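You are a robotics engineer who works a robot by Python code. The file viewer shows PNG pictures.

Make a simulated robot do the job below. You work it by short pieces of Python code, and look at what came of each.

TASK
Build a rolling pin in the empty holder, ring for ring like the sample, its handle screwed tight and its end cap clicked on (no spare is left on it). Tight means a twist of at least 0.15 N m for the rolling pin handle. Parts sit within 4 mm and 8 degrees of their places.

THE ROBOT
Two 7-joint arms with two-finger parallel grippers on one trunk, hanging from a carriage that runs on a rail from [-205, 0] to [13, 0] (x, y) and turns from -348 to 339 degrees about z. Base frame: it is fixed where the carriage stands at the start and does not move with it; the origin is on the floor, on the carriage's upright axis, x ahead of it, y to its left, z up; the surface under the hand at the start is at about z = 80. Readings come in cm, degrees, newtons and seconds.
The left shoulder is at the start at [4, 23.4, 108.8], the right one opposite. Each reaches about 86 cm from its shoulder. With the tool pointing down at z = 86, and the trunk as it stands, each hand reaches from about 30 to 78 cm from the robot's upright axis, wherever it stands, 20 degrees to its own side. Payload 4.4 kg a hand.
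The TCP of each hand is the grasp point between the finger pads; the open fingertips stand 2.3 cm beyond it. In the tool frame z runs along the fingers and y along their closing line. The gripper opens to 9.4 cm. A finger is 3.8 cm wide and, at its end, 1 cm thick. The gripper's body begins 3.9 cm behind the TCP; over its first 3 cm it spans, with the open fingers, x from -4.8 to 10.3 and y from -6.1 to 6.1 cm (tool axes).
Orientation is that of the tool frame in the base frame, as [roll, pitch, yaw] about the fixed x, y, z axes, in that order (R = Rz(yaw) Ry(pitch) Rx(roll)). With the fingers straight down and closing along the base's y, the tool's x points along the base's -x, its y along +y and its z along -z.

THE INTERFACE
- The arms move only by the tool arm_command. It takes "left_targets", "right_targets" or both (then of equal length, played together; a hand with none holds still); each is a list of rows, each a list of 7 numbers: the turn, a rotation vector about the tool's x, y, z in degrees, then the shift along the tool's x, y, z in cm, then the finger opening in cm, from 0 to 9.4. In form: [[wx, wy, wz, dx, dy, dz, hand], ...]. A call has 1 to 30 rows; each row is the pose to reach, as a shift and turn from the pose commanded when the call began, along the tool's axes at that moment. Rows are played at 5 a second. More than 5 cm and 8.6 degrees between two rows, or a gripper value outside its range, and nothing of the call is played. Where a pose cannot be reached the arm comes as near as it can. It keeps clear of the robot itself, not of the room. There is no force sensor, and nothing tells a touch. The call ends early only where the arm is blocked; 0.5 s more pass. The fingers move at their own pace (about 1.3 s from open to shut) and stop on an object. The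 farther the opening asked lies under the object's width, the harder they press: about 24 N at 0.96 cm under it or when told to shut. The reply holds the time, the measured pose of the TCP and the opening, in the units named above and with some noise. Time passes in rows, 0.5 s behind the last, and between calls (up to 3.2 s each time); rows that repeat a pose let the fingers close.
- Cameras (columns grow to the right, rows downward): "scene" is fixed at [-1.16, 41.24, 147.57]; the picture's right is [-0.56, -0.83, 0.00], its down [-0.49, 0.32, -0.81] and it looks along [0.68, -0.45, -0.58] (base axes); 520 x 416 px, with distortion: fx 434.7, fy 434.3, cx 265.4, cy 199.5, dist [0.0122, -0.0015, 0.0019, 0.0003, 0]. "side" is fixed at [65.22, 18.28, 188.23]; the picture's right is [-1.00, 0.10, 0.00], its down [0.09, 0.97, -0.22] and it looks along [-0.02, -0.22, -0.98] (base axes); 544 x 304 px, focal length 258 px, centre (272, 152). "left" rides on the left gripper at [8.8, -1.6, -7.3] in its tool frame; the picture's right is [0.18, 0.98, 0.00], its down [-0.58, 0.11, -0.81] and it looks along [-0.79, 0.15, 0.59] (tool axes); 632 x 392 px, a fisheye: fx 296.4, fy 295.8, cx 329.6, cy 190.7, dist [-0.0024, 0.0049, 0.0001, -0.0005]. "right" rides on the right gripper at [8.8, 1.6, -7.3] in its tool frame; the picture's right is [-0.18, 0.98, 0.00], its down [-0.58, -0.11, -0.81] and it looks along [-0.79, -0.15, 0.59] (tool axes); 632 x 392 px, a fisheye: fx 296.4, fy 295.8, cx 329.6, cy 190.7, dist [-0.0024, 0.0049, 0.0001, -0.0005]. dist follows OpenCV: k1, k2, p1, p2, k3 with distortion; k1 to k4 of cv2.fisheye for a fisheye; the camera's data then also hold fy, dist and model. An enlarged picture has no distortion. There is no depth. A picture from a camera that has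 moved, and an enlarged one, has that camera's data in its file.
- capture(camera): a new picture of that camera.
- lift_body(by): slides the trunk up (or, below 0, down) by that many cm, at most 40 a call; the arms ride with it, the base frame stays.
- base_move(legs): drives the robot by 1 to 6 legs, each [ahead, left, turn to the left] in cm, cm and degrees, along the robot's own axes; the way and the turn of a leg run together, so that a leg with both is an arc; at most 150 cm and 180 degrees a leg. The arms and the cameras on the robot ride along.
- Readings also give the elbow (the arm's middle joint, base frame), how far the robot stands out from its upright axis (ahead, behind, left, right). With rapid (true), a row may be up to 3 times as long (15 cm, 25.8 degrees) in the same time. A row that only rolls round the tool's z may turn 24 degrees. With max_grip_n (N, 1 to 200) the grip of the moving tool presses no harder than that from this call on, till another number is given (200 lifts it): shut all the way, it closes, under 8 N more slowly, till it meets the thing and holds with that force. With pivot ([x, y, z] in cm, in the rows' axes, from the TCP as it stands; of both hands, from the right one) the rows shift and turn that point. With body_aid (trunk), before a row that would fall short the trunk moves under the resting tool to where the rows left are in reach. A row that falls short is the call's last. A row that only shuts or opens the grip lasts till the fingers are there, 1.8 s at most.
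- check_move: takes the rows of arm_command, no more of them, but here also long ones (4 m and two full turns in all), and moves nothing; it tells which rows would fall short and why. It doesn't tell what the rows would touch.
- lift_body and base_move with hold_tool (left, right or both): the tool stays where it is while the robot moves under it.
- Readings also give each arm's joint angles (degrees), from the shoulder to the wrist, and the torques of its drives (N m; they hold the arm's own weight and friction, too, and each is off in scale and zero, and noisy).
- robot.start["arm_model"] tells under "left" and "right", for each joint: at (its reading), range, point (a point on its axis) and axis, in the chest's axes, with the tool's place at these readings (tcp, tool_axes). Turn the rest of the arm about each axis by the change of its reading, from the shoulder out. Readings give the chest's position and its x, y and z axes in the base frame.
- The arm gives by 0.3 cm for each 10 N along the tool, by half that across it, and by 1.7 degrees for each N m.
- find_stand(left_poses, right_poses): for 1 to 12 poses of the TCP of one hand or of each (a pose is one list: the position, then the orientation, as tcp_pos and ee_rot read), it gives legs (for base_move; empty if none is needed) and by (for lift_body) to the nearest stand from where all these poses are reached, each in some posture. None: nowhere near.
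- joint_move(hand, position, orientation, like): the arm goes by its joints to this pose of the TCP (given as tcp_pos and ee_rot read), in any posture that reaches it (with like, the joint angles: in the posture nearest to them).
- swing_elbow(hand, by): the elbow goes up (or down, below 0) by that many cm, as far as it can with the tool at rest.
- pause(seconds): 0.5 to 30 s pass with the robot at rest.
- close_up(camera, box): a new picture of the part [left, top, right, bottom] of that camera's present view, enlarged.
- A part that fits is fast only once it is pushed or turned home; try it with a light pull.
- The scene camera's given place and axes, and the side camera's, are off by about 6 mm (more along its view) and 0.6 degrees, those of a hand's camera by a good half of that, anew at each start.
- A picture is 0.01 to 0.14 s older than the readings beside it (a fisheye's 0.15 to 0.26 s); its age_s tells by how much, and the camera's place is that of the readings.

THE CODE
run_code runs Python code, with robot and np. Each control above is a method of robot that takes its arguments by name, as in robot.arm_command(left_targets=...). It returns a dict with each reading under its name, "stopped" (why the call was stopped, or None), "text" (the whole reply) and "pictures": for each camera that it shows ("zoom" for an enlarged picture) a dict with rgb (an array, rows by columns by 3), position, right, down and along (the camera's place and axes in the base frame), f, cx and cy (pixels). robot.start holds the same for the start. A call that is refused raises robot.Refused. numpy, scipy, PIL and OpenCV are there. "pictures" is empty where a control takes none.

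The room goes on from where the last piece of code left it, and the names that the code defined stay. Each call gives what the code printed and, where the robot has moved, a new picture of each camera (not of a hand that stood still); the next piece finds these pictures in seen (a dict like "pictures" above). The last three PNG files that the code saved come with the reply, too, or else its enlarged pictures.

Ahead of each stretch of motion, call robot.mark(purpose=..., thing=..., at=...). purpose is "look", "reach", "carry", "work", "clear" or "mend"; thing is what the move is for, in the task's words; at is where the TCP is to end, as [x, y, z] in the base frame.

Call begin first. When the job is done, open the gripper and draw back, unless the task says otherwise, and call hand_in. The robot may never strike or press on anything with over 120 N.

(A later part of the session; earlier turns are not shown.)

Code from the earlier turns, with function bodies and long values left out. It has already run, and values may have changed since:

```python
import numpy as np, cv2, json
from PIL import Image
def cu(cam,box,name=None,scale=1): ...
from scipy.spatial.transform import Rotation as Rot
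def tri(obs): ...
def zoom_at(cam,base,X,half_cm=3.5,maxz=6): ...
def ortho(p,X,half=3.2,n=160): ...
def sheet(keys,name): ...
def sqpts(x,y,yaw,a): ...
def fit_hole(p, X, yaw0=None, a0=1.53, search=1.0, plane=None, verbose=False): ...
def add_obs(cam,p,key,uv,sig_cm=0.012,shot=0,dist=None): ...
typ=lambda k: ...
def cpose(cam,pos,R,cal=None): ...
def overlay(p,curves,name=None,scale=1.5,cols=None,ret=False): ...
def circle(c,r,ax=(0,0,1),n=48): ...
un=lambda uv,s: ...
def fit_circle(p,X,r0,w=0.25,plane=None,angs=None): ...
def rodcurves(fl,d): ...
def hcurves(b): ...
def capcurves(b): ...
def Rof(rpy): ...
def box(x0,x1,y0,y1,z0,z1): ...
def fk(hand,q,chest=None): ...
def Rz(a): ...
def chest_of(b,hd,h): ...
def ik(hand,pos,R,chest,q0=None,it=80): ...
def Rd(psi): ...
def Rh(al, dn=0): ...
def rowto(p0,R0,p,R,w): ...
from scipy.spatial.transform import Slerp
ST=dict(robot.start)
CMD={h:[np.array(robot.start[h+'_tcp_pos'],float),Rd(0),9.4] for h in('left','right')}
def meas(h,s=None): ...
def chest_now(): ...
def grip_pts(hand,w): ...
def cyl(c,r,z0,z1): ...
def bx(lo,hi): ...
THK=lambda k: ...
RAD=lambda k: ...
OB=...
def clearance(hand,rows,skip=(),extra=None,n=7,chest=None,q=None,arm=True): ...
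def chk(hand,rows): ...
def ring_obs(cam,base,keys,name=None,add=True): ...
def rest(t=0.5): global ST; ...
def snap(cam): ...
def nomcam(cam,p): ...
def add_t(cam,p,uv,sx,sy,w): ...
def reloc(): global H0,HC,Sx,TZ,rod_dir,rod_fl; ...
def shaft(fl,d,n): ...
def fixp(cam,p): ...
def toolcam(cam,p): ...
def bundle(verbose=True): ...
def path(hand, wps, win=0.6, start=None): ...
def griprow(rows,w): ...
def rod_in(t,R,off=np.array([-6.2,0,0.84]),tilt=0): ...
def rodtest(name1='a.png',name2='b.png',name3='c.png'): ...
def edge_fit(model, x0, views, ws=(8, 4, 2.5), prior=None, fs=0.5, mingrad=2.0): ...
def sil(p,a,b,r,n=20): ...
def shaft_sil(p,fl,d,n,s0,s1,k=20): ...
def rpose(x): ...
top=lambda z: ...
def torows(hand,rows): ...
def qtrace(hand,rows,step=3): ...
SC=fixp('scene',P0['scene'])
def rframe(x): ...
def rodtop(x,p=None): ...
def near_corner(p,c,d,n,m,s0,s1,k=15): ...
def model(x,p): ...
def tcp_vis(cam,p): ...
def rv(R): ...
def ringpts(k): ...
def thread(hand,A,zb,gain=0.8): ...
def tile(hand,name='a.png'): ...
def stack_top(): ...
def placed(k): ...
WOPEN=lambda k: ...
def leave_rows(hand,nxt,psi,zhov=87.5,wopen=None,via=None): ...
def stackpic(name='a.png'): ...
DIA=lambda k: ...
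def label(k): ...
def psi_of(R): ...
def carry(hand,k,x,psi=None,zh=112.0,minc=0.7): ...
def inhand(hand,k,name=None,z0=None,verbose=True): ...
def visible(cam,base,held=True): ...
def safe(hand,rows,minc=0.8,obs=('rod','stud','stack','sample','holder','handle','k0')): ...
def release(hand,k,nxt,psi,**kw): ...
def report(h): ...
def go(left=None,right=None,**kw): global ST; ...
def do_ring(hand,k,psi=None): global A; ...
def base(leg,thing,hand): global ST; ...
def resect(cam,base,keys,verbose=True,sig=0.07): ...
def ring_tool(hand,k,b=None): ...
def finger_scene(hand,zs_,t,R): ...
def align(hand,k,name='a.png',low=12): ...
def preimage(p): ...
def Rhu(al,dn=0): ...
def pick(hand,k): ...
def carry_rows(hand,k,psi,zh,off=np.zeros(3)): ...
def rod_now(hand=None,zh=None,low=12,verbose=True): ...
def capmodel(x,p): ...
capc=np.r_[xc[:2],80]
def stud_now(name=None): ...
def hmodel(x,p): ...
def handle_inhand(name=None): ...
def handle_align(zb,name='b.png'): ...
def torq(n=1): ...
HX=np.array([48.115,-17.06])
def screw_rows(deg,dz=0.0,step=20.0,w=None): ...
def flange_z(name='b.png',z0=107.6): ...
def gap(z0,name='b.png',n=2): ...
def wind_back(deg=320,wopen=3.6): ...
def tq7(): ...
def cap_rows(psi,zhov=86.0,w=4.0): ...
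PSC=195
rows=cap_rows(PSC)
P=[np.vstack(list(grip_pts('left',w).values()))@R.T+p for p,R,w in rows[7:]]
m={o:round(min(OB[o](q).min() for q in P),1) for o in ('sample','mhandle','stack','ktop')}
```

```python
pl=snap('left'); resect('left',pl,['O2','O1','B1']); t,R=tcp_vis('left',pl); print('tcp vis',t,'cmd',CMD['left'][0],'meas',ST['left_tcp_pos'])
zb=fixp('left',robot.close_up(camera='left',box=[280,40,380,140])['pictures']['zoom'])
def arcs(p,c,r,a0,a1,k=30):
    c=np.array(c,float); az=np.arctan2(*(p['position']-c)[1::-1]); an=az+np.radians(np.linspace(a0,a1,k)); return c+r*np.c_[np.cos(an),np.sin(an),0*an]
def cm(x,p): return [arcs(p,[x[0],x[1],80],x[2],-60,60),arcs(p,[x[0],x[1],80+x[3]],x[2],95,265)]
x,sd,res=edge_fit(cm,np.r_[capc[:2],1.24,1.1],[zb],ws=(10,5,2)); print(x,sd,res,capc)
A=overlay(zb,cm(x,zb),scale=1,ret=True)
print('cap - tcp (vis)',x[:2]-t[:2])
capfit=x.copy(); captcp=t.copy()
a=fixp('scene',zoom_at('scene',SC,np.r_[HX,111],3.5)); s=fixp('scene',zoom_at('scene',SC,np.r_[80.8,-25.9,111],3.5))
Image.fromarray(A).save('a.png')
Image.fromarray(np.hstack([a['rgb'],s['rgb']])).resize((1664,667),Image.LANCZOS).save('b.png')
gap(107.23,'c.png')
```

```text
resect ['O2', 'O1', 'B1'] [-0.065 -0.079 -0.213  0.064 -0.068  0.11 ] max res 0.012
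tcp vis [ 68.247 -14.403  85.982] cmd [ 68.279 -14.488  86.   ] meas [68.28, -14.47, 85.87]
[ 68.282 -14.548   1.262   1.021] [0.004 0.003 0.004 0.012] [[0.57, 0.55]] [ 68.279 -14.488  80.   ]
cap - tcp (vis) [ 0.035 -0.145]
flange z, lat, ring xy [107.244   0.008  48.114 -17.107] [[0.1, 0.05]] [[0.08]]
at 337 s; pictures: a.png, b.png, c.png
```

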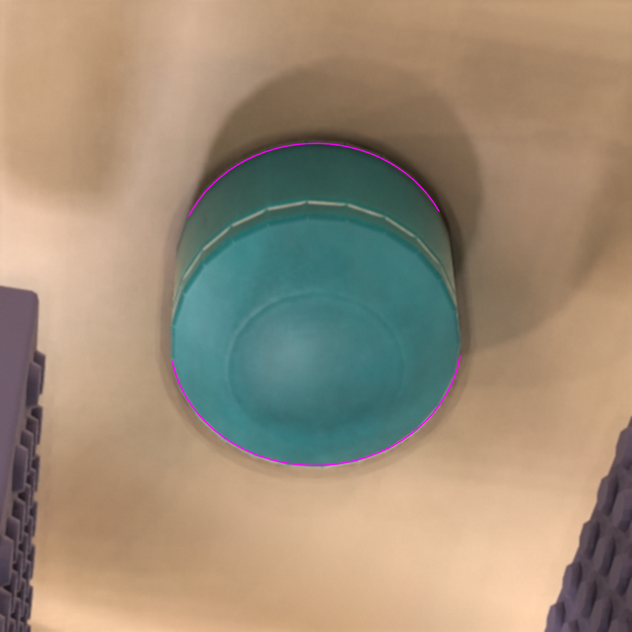

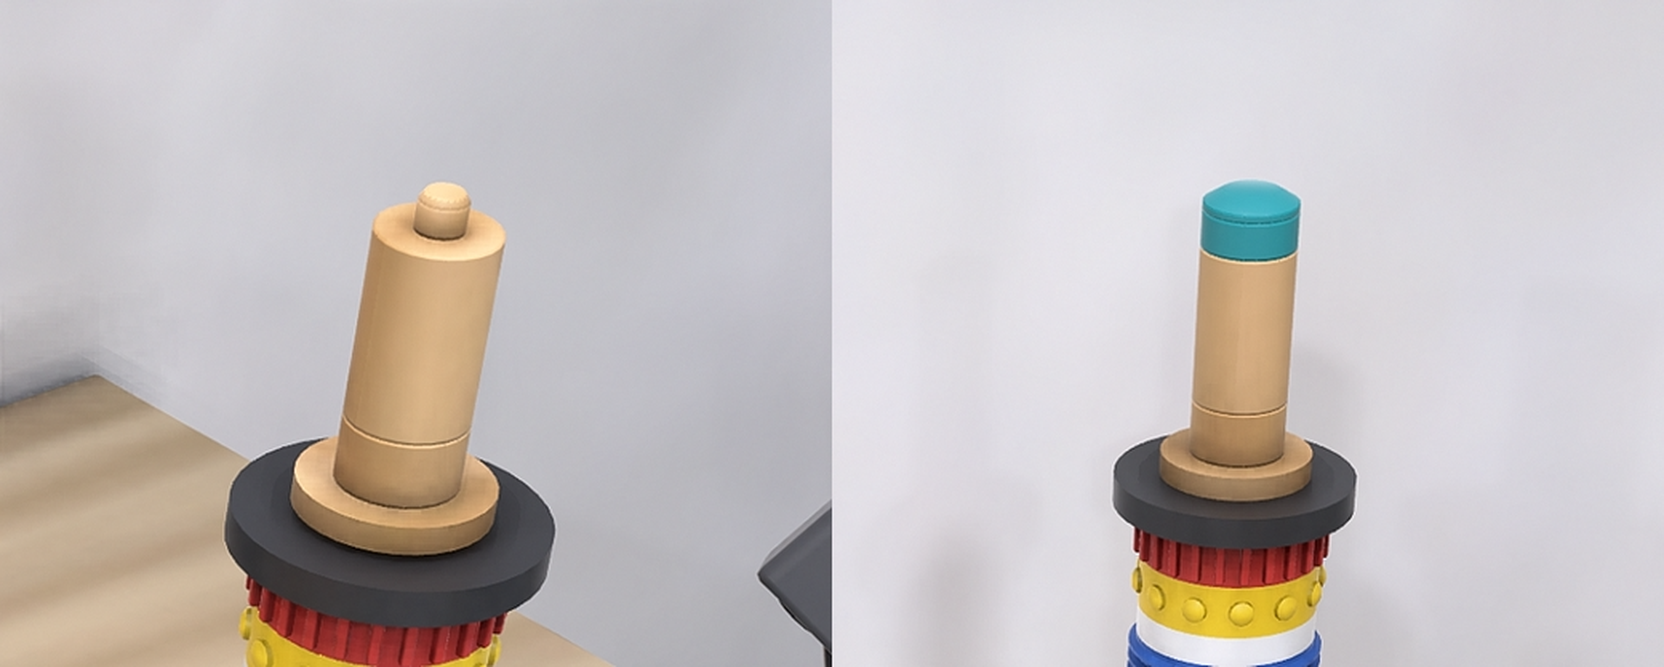

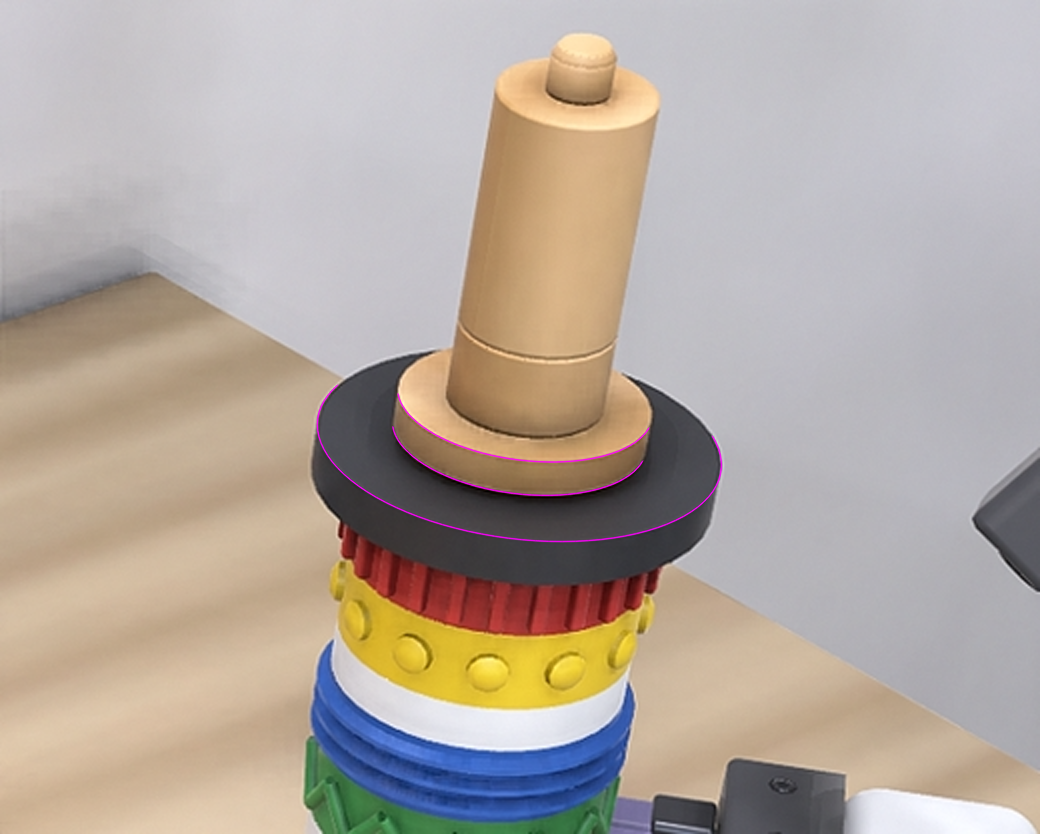

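```python
def topfit(X0,name,cap=False):
    a=fixp('scene',zoom_at('scene',SC,np.r_[X0,110.5],3.0))
    m2=lambda x,p:[arcs(p,[x[0],x[1],107.07],3.19,-110,110,60)]
    x2,sd,res=edge_fit(m2,np.array(X0,float),[a],ws=(12,8,4,2))
    vd=(np.r_[x2,0]-a['position'])[:2]; vd/=np.linalg.norm(vd); lat=np.array([-vd[1],vd[0]])
    m1=lambda x,p:[arcs(p,np.r_[x2+lat*x[1],x[0]],2,-80,80),arcs(p,np.r_[x2+lat*x[1],x[0]+.6],2,-80,80)]
    x,sd,r1=edge_fit(m1,np.array([107.2,0.]),[a],ws=(6,4,2))
    m3=lambda y,p:[arcs(p,np.r_[x2+lat*y[1],y[0]],1.25,-75,75)]+([] if cap else [arcs(p,np.r_[x2+lat*y[1],y[0]],1.25,100,135,8),arcs(p,np.r_[x2+lat*y[1],y[0]],1.25,225,260,8)])+sil(p,np.r_[x2+lat*y[1],111.5],np.r_[x2+lat*y[1],112.8],1.25,8)
    y,sd,r3=edge_fit(m3,np.array([x[0]+5.9,0.]),[a],ws=(6,4,2))
    print('ring',x2,res,'flange',x,r1,'shoulder',y,r3,'xy',x2+lat*y[1])
    return overlay(a,m2(x2,a)+m1(x,a)+m3(y,a),scale=1.6,ret=True),x2,x,y
A,xr,xf,ys=topfit(HX,'a'); B,*_=topfit([80.8,-25.9],'b',True)
Image.fromarray(np.hstack([A,B])).save('a.png')
```

```text
ring [ 48.114 -17.111] [[0.1]] flange [107.217   0.013] [[0.05, 0.03]] shoulder [113.16    0.018] [[0.22, 0.62, 0.46, 0.57, 0.22]] xy [ 48.128 -17.099]
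ring [ 81.192 -26.099] [[0.06]] flange [107.107   0.001] [[0.08, 0.08]] shoulder [113.118  -0.004] [[0.15, 0.2, 0.23]] xy [ 81.189 -26.103]
at 337 s; pictures: a.png
```

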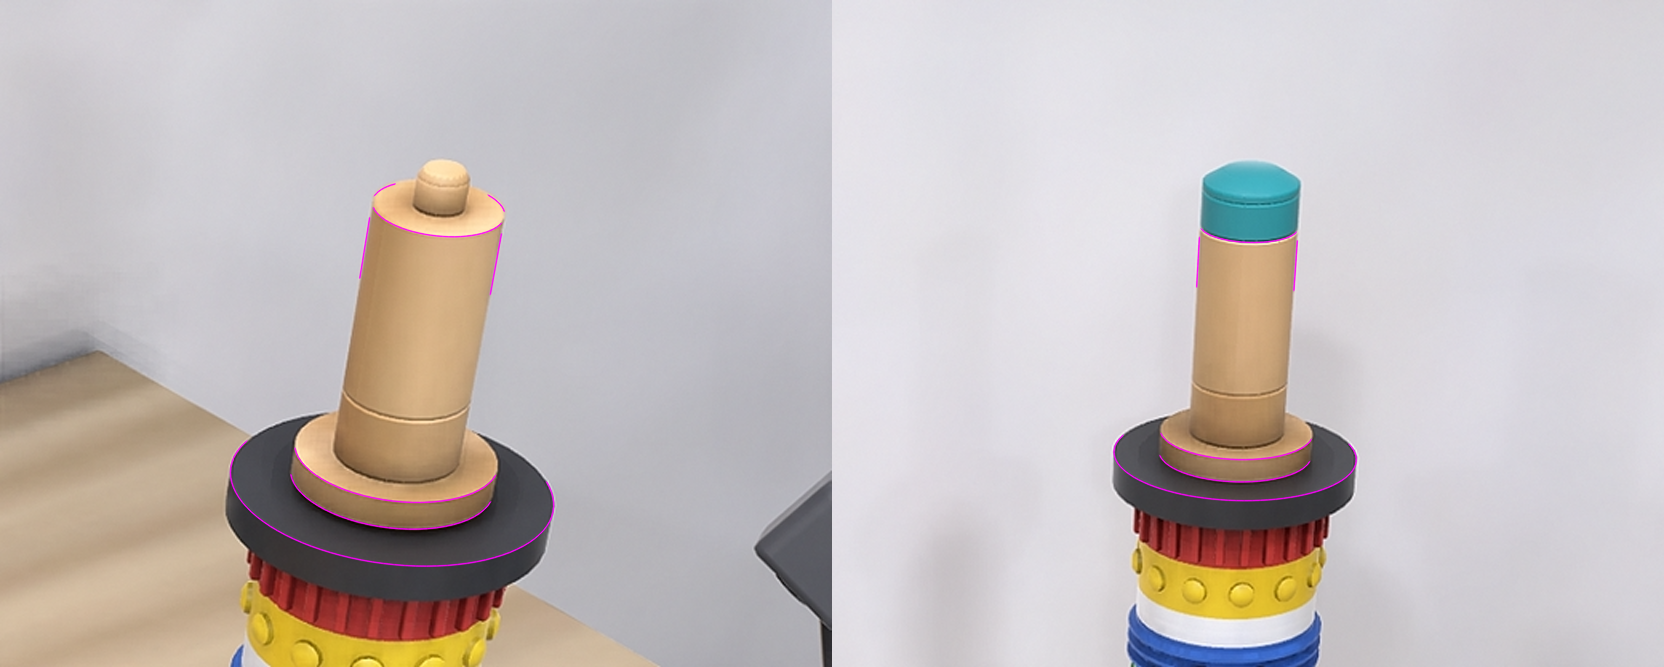

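```python
PEG=np.array([48.128,-17.099,113.16])
cg=CMD['left'][0][:2]+(capfit[:2]-captcp[:2])*0.8
robot.mark(purpose="reach",thing="end cap",at=[float(cg[0]),float(cg[1]),82.5])
rows=path('left',[((*cg,84.0),None,None,7),((*cg,82.5),None,None,4)],win=0.4)
rows=griprow(rows,2.0)
go(left=rows,max_grip_n=7)
rest()
print(ST['left_width'],ST['left_tcp_pos'],ST['left_joint torques'])
A=robot.close_up(camera='left',box=[260,40,400,180])['pictures']['zoom']['rgb']
B=robot.close_up(camera='right',box=[415,95,475,155])['pictures']['zoom']['rgb']
Image.fromarray(np.hstack([A,B])).save('a.png')
```

```text
left t 340.5 tcp [ 68.31 -14.52  82.52] err [0.   0.08 0.02] [-0.22  0.05 -0.1 ] w 2.46 q [  86    7 -101   53   94  -78 -103] tq [20.47, 0.76, 3.36, -0.78, -0.02, 0.02, 0.25]
2.46 [68.31, -14.53, 82.53] [20.26, 0.5, 4.7, -0.29, 0.03, -0.08, 0.13]
at 341 s; pictures: scene, left, side, a.png
```

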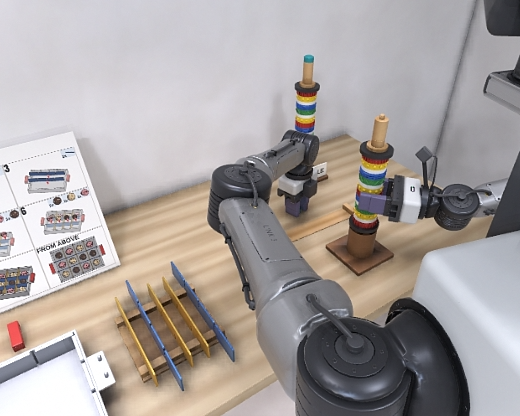

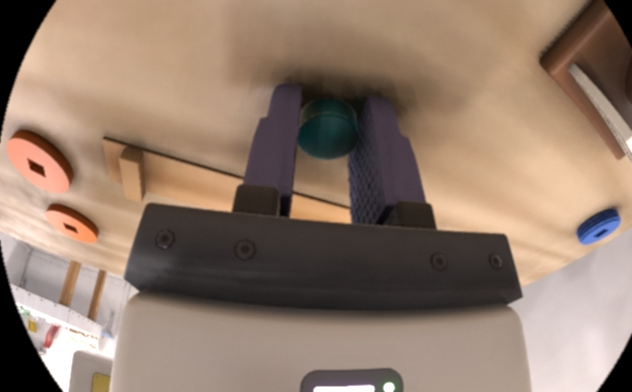

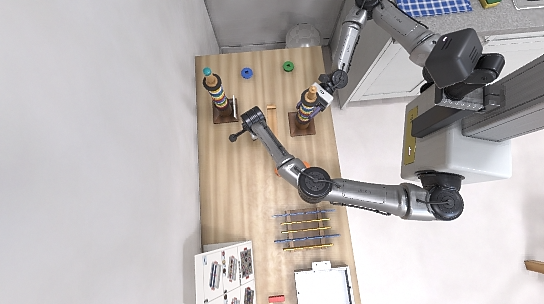

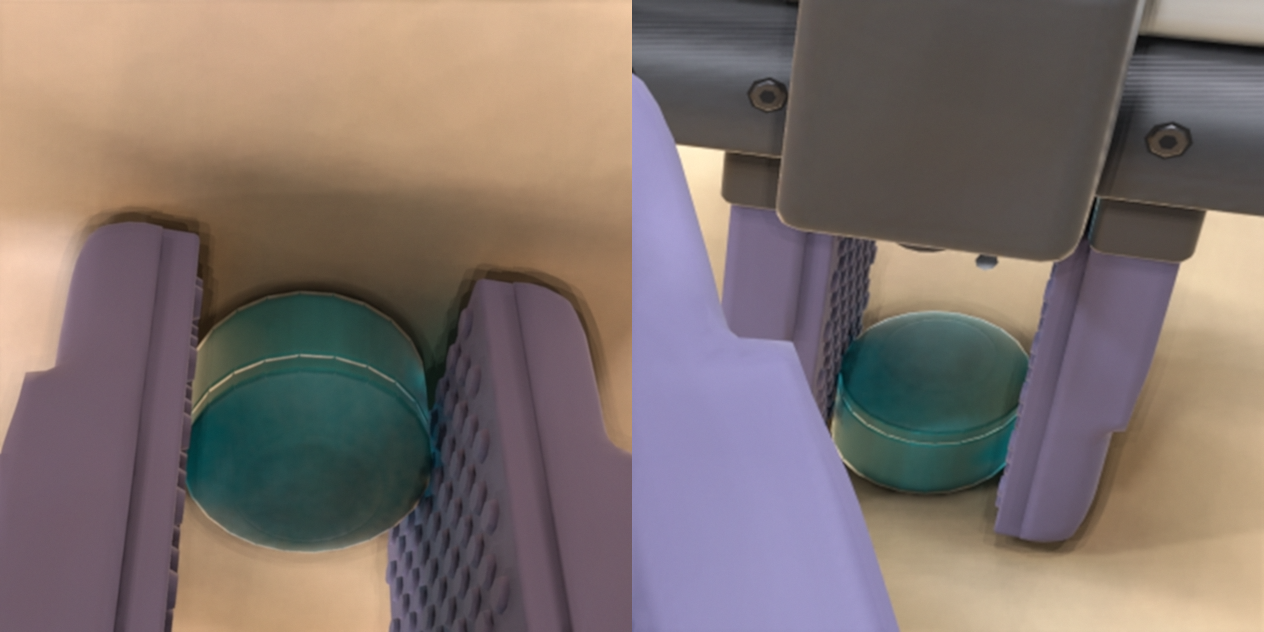

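```python
def cap_inhand(name=None,x0=None):
    z=robot.close_up(camera='left',box=[280,75,380,175])['pictures']['zoom']; b=toolcam('left',z)
    def m(x,p):
        return [arcs(p,[x[0],x[1],x[2]],1.255,-50,50),arcs(p,[x[0],x[1],x[2]-1.02],1.255,125,235)]
    x,sd,res=edge_fit(m,np.array([0,0,2.5]) if x0 is None else x0,[b],ws=(12,6,3),prior=np.array([.3,.3,.3])); print('cap in hand',x,sd,res)
    im=overlay(b,m(x,b),scale=1,ret=True)
    if name: Image.fromarray(im).save(name)
    return x,im
c0,im0=cap_inhand()
PSS=150
p,R,w=CMD['left']; tg=np.r_[PEG[:2],117.3]; d=tg[:2]-p[:2]; L=np.linalg.norm(d); d/=L; R2=Rd(PSS); sl=Slerp([0,1],Rot.from_matrix([R,R2]))
wps=[(np.r_[p[:2],87],None,None,9),(np.r_[p[:2]+d*2+[0,1.0],104],sl(.25).as_matrix(),None,20),(np.r_[tg[:2]-d*9.5+[0,1.0],118.6],sl(.7).as_matrix(),None,20),(np.r_[tg[:2]-d*.5,118.7],R2,None,15),(tg,None,None,5)]
rows=path('left',wps,win=0.7)
load=np.array([[1.25*np.cos(a),1.25*np.sin(a),2.5] for a in np.linspace(0,6.28,12)])
clearance('left',rows[2:],skip=('cap',),extra=load,n=9)
P=[np.vstack(list(grip_pts('left',w).values())+[load])@R.T+p for p,R,w in rows]
m={o:round(min(OB[o](q).min() for q in P),1) for o in ('sample','mhandle','stack','ktop')}; print(m)
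assert min(m.values())>0.6
robot.mark(purpose="carry",thing="end cap",at=[48.1,-17.1,115.65])
go(left=rows); rest()
c1,im1=cap_inhand()
Image.fromarray(np.hstack([im0,im1])).save('b.png')
A=robot.close_up(camera='left',box=[240,20,420,200])['pictures']['zoom']['rgb']
B=zoom_at('scene',SC,np.r_[PEG[:2],114.5],2.2)['rgb']
Image.fromarray(np.hstack([A,np.array(Image.fromarray(B).resize((788,632),Image.LANCZOS))])).save('a.png')
```

```text
cap in hand [ 0.223 -0.023  2.305] [0.004 0.002 0.005] [[0.56, 0.56]]
18 rows; clear: [('mhandle', (0.8, 'load', 17)), ('table', (2.03, 'load', 0)), ('splate', (3.18, 'body', 0)), ('cradle', (3.2, 'finger', 0)), ('stud', (6.24, 'load', 17)), ('flange', (6.95, 'load', 17)), ('other', (7.15, 'finger', 17)), ('sample', (7.27, 'wrist', 0)), ('rod', (7.6, 'load', 17))] other (7.15, 'finger', 17)
  q end [ 129.    8. -102.   81.  129.  -91. -124.] elbow [ 43.  15. 131.] ikerr 0.0
{'sample': np.float64(7.7), 'mhandle': np.float64(0.8), 'stack': np.float64(8.5), 'ktop': np.float64(7.7)}
left t 345.2 tcp [ 48.23 -16.97 117.31] err [0.1  0.13 0.01] [ 0.05  0.09 -0.  ] w 2.46 q [ 118    9  -86   82  116 -101 -118] tq [15.86, 3.85, 5.12, -4.15, -0.12, 0.04, 0.19]
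cap in hand [ 0.257 -0.027  2.259] [0.004 0.002 0.005] [[0.72, 0.45]]
at 346 s; pictures: scene, left, side, b.png, a.png
```

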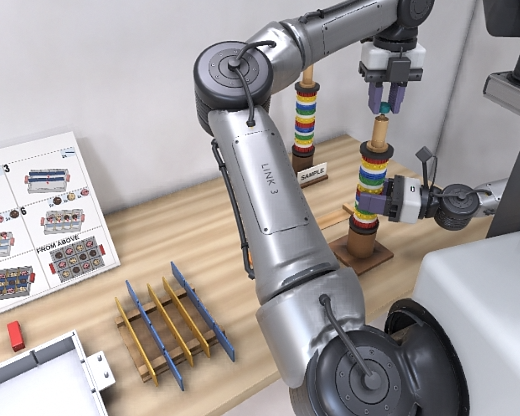

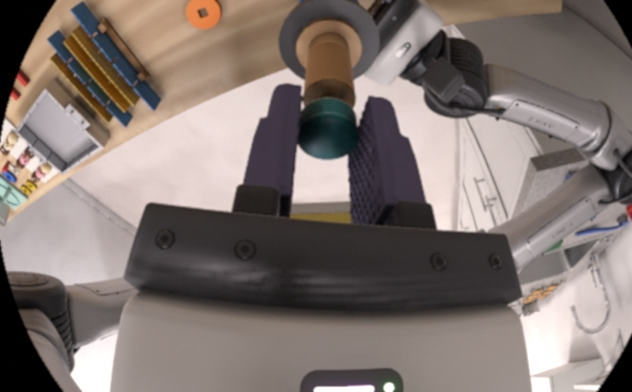

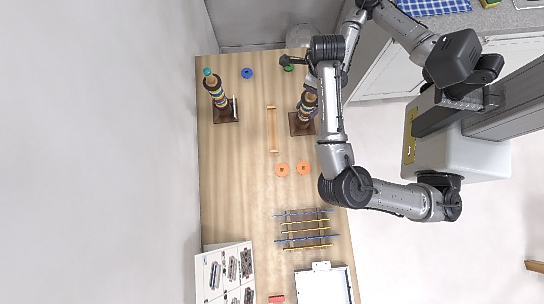

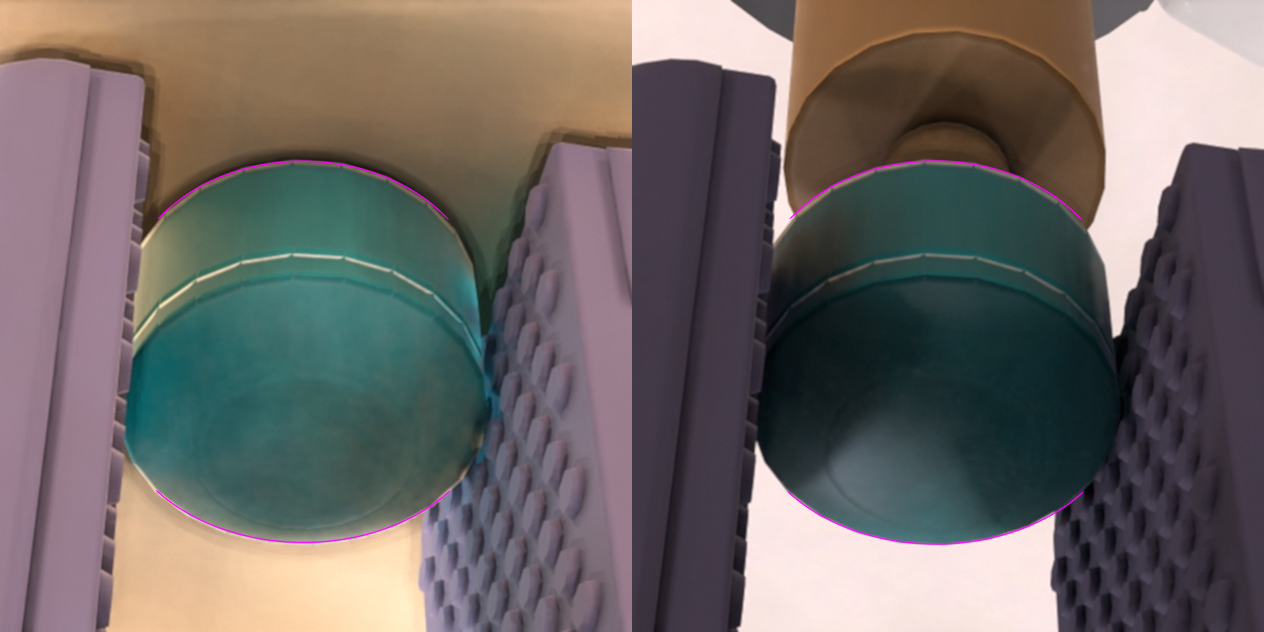

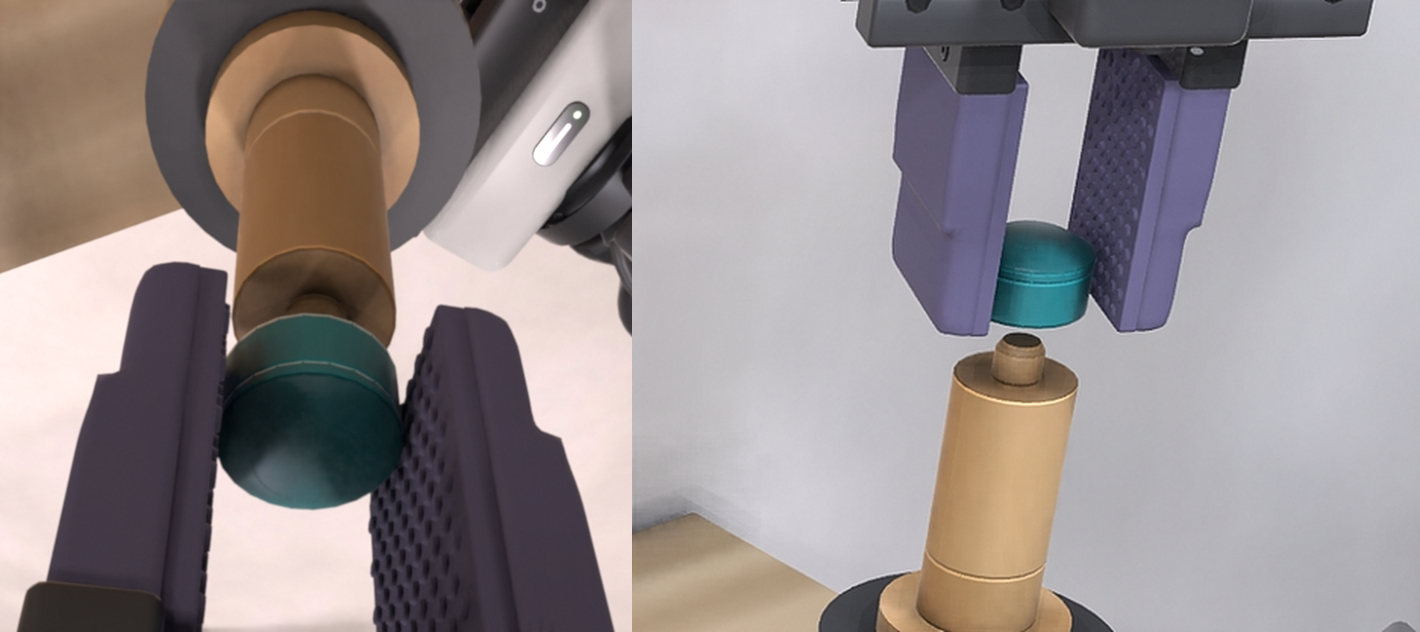

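```python
def cap_align(zc,name='b.png',fitsh=True):
    a=fixp('scene',zoom_at('scene',SC,np.r_[PEG[:2],114.3],2.2)); pl=snap('left'); resect('left',pl,['O2','O1']); t,R=tcp_vis('left',pl)
    b=fixp('left',robot.close_up(camera='left',box=[270,55,390,175])['pictures']['zoom'])
    rr=1.248
    def mc(x,p):
        if p is a: return [arcs(p,x[:3],rr,-35,75)]
        return [arcs(p,x[:3],rr,-50,50),arcs(p,x[:3]+np.array([0,0,1.02]),rr,125,235)]
    x,sd,res=edge_fit(mc,np.r_[t[:2]+(R@np.array([.1,0,0]))[:2],zc],[a,b],ws=(10,5,2),prior=np.array([.3,.3,.3])); print('cap',x,res,'tcp',t,'cmd',CMD['left'][0],'in tool',R.T@(x-t))
    def ms(y,p):
        if p is a: return [arcs(p,y[:3],rr,-75,75)]+sil(p,np.r_[y[:2],y[2]-1.3],np.r_[y[:2],y[2]-.2],rr,8)
        return [arcs(p,y[:3],rr,-75,75)]
    y,sd,res=edge_fit(ms,PEG.copy(),[a,b],ws=(10,5,2),prior=np.array([.3,.3,.3])); print('shoulder',y,res)
    Image.fromarray(np.hstack([overlay(b,mc(x,b)+ms(y,b),scale=1,ret=True),overlay(a,mc(x,a)+ms(y,a),scale=632/417,ret=True)[:632]])).save(name)
    print('move',y-x); return y-x,x,y
dcap,xc,ysh=cap_align(114.9)
dcap2,_,_=cap_align(114.9)
```

```text
resect ['O2'] [-0.068 -0.033 -0.036  0.036 -0.12  -0.044] max res 0.004
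cap [ 48.306 -17.153 115.012] [[1.62], [0.57, 0.29]] tcp [ 48.138 -17.079 117.332] cmd [ 48.128 -17.099 117.3  ] in tool [ 0.185 -0.022  2.32 ]
shoulder [ 48.11  -17.167 113.211] [[0.7, 1.28, 2.07], [0.36]]
move [-0.197 -0.013 -1.801]
resect ['O2'] [-0.068 -0.034 -0.036  0.036 -0.119 -0.043] max res 0.004
cap [ 48.304 -17.152 115.009] [[1.53], [0.58, 0.3]] tcp [ 48.138 -17.079 117.332] cmd [ 48.128 -17.099 117.3  ] in tool [ 0.182 -0.021  2.322]
shoulder [ 48.11  -17.166 113.211] [[0.69, 1.26, 2.05], [0.35]]
move [-0.194 -0.014 -1.798]
at 346 s; pictures: b.png
```

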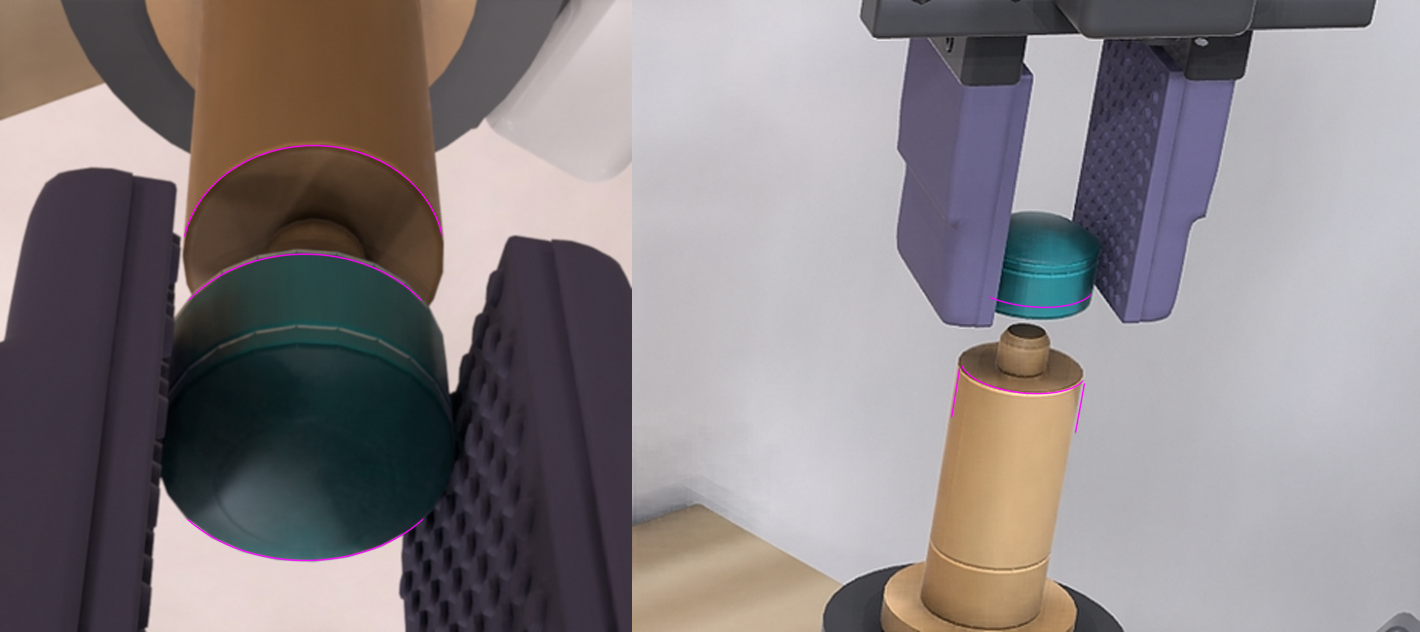

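```python
def cap_align(dz0,name='b.png',sh0=None):
    a=fixp('scene',zoom_at('scene',SC,np.r_[PEG[:2],114.0],1.6,maxz=8)); pl=snap('left'); t,R=tcp_vis('left',pl)
    b=fixp('left',robot.close_up(camera='left',box=[270,55,390,175])['pictures']['zoom'])
    rr=1.245; Y={}
    for k,p in (('a',a),('b',b)):
        ms=lambda y,p_:[arcs(p_,[y[0],y[1],113.18],rr,-80,80,50)]
        y,sd,res=edge_fit(ms,PEG[:2].copy(),[p],ws=(14,8,4,2)); Y[k]=np.r_[y,113.18]; print('shoulder',k,y,res)
    def mc(d,p):
        if p is a: return [arcs(p,Y['a']+d,rr,-30,75)]
        return [arcs(p,Y['b']+d,rr,-50,50)]
    d,sd,res=edge_fit(mc,np.array([0.05,0,dz0]),[a,b],ws=(12,8,4,2),prior=np.array([.3,.3,.3])); print('cap - shoulder',d,sd,res)
    Image.fromarray(np.hstack([overlay(b,mc(d,b)+[arcs(b,Y['b'],rr,-80,80)],scale=1,ret=True),overlay(a,mc(d,a)+[arcs(a,Y['a'],rr,-80,80)],scale=632/417,ret=True)[:632]])).save(name)
    return d
dc=cap_align(1.62); dc=cap_align(1.62)
```

```text
shoulder a [ 48.155 -17.143] [[0.06]]
shoulder b [ 48.094 -17.164] [[0.3]]
cap - shoulder [0.088 0.052 1.589] [0.002 0.002 0.002] [[0.11], [0.28]]
shoulder a [ 48.155 -17.143] [[0.06]]
shoulder b [ 48.094 -17.164] [[0.3]]
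cap - shoulder [0.088 0.052 1.589] [0.002 0.002 0.002] [[0.11], [0.3]]
at 346 s; pictures: b.png
```

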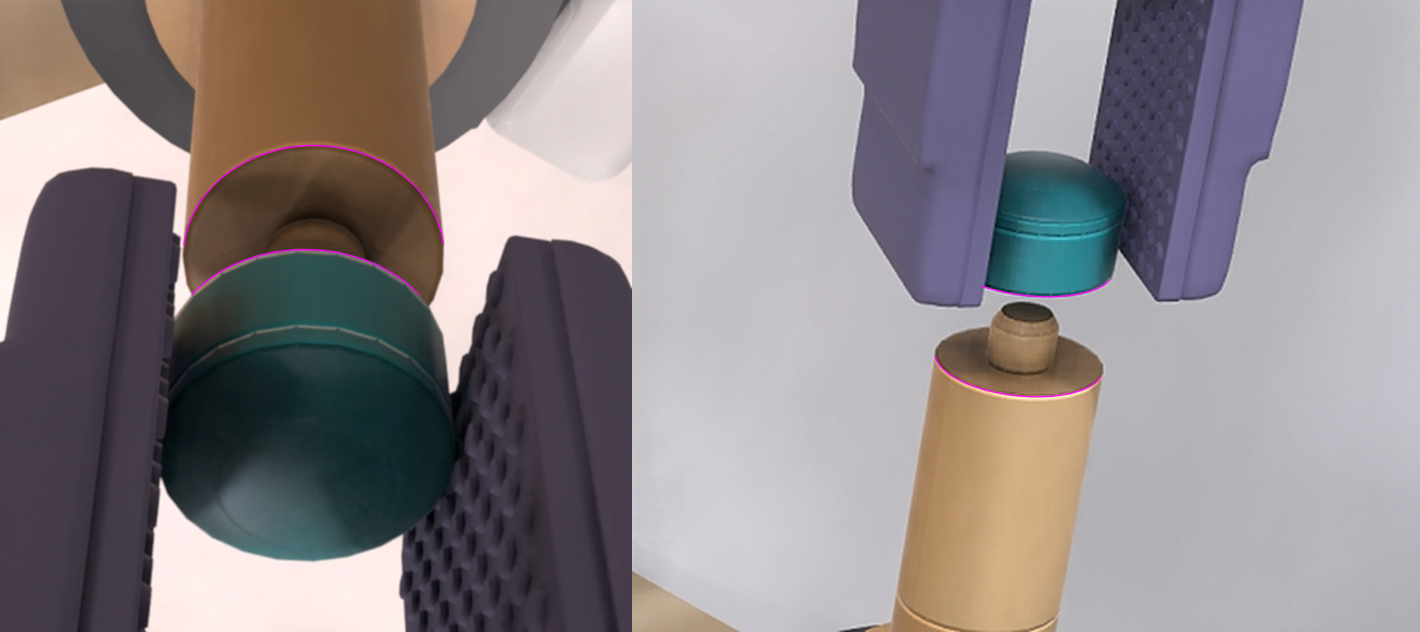

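```python
CX=CMD['left'][0][:2]-dc[:2]; ZSEAT=CMD['left'][0][2]-dc[2]; print(CX,ZSEAT)
robot.mark(purpose="carry",thing="end cap",at=[float(CX[0]),float(CX[1]),float(ZSEAT)])
rows=path('left',[((*CX,116.85),None,None,1.5),((*CX,ZSEAT+0.1),None,None,1.5)],win=0.3)
go(left=rows); rest()
print(ST['left_tcp_pos'],ST['left_joint torques'])
def capview(name='a.png'):
    A=robot.close_up(camera='left',box=[270,55,390,175])['pictures']['zoom']['rgb']
    B=zoom_at('scene',SC,np.r_[PEG[:2],114.0],1.6,maxz=8)['rgb']
    Image.fromarray(np.hstack([A,np.array(Image.fromarray(B).resize((788,632),Image.LANCZOS))])).save(name)
capview()
```

```text
[ 48.04  -17.151] 115.71084650865232
left t 347.4 tcp [ 48.05 -17.06 115.92] err [0.01 0.09 0.11] [ 0.05  0.09 -0.  ] w 2.46 q [ 117    9  -87   83  116 -100 -117] tq [15.69, 3.99, 5.35, -4.64, -0.11, -0.08, 0.13]
[48.06, -17.09, 115.92] [15.35, 4.37, 5.35, -3.97, -0.1, -0.04, 0.27]
at 348 s; pictures: scene, left, side, a.png
```

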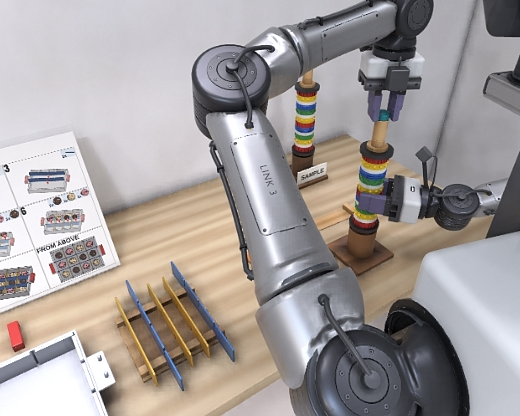

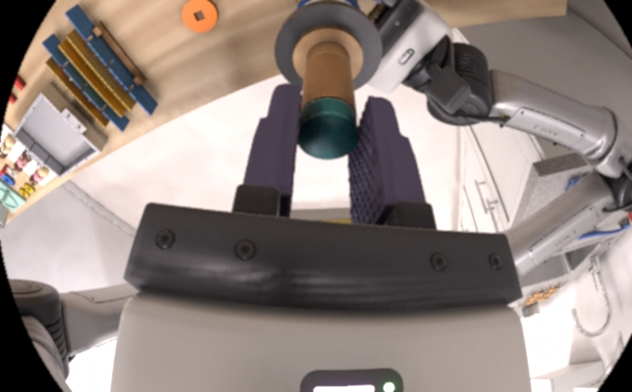

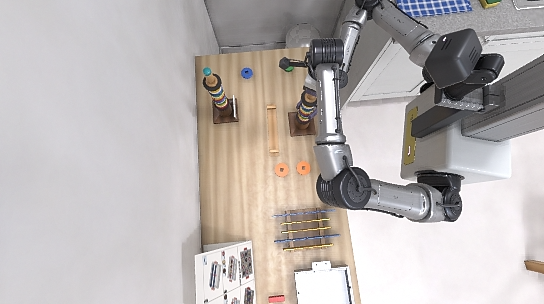

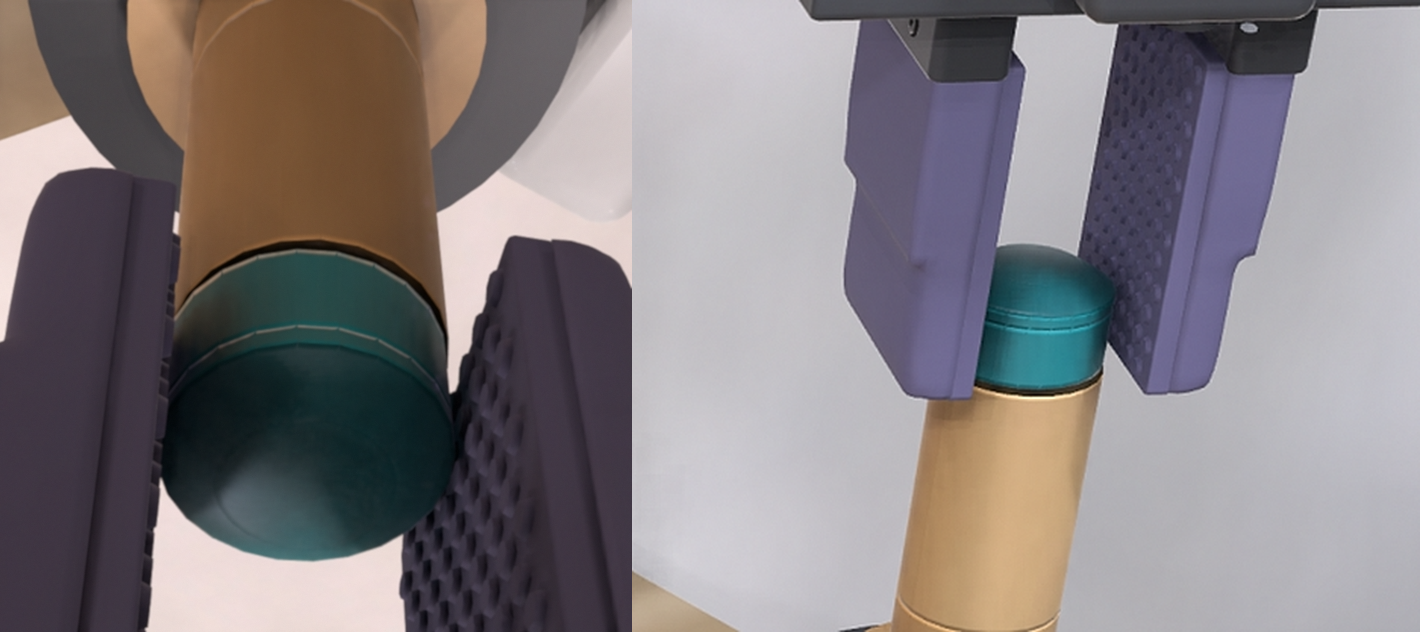

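```python
robot.mark(purpose="work",thing="end cap",at=[float(CX[0]),float(CX[1]),float(ZSEAT)])
p,R,w=CMD['left']
rows=[(p,R,1.5)]+path('left',[((*CX,ZSEAT-0.55),None,None,1.2)],win=0.3,start=(p,R,1.5))
try:
    go(left=rows,max_grip_n=22)
except AssertionError as e: print('off target',e)
print(ST['left_tcp_pos'],ST['left_joint torques'],ST['right_joint torques'],CMD['left'][0])
capview()
```

```text
left t 349.7 tcp [ 48.07 -17.06 115.79] err [0.03 0.09 0.63] [-0.31  0.06  0.1 ] w 2.4 q [ 117    9  -87   84  116  -99 -117] tq [12.09, 2.93, 2.7, -1.52, -0.22, -0.1, 0.16]
off target off target
[48.07, -17.06, 115.79] [12.09, 2.93, 2.7, -1.52, -0.22, -0.1, 0.16] [12.87, 2.32, 6.87, 1.21, -0.4, -0.76, -0.08] [ 48.04  -17.151 115.161]
at 350 s; pictures: scene, side, a.png
```

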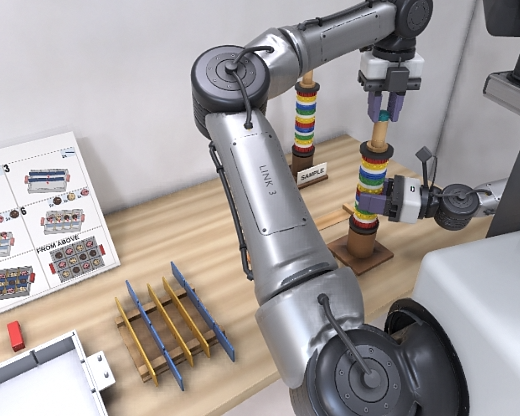

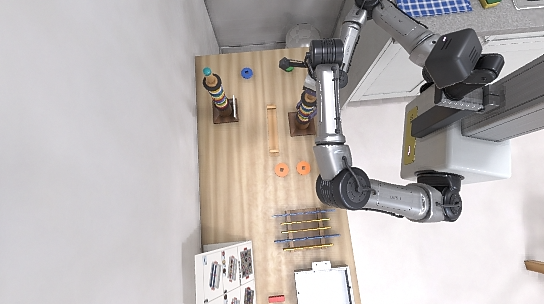

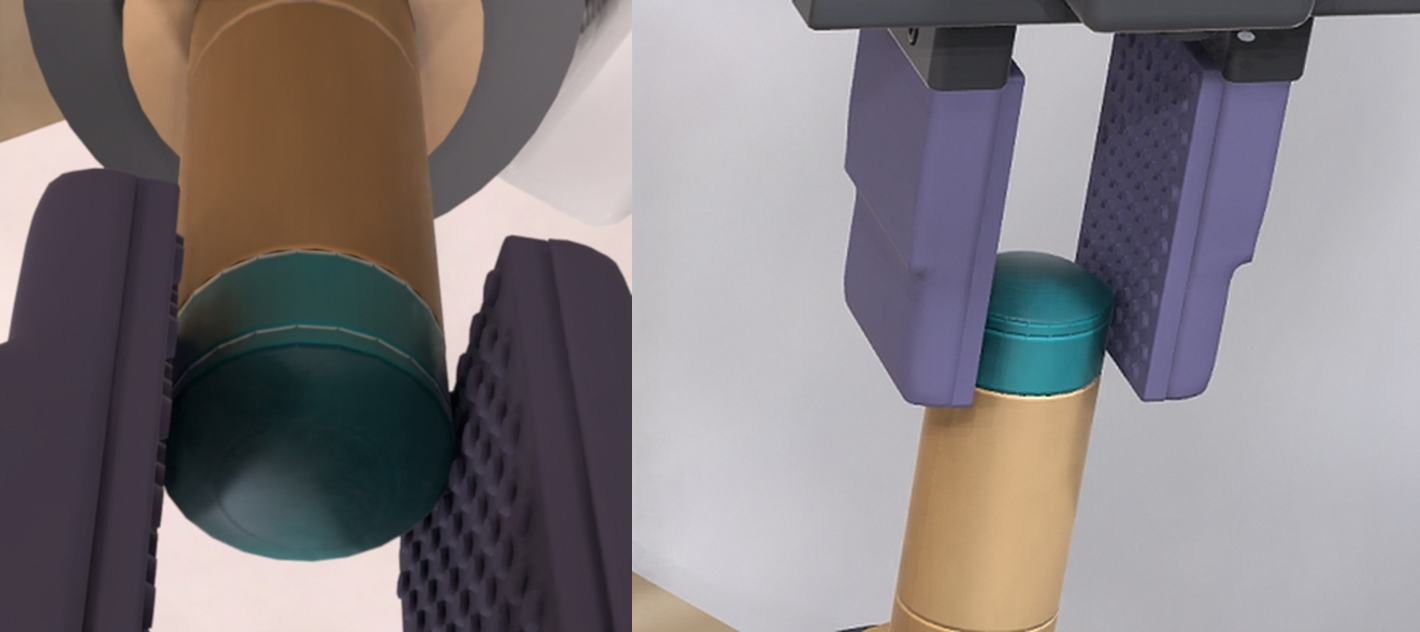

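```python
robot.mark(purpose="work",thing="end cap",at=[float(CX[0]),float(CX[1]),float(ZSEAT+0.2)])
rows=path('left',[((*CX,ZSEAT+0.21),None,None,1.2)],win=0.3)
go(left=rows); rest()
print(ST['left_tcp_pos'],ST['left_joint torques'],ST['right_tcp_pos'],ST['right_joint torques'],CMD['left'][0])
capview()
gap(107.23,'b.png')
```

```text
left t 351.0 tcp [ 48.07 -17.1  115.8 ] err [ 0.03  0.05 -0.12] [ 0.05  0.09 -0.1 ] w 2.4 q [ 117    9  -87   83  116 -100 -117] tq [18.08, 6.33, 6.83, -4.12, -0.09, -0.01, 0.24]
[48.06, -17.09, 115.81] [18.5, 6.52, 6.93, -5.09, -0.01, -0.03, 0.21] [47.77, -17.44, 96.42] [12.52, 1.64, 6.77, 2.97, -0.54, -0.4, -0.13] [ 48.04  -17.151 115.921]
flange z, lat, ring xy [107.249   0.004  48.147 -17.143] [[0.09, 0.07]] [[0.16]]
at 352 s; pictures: scene, side, a.png, b.png
```

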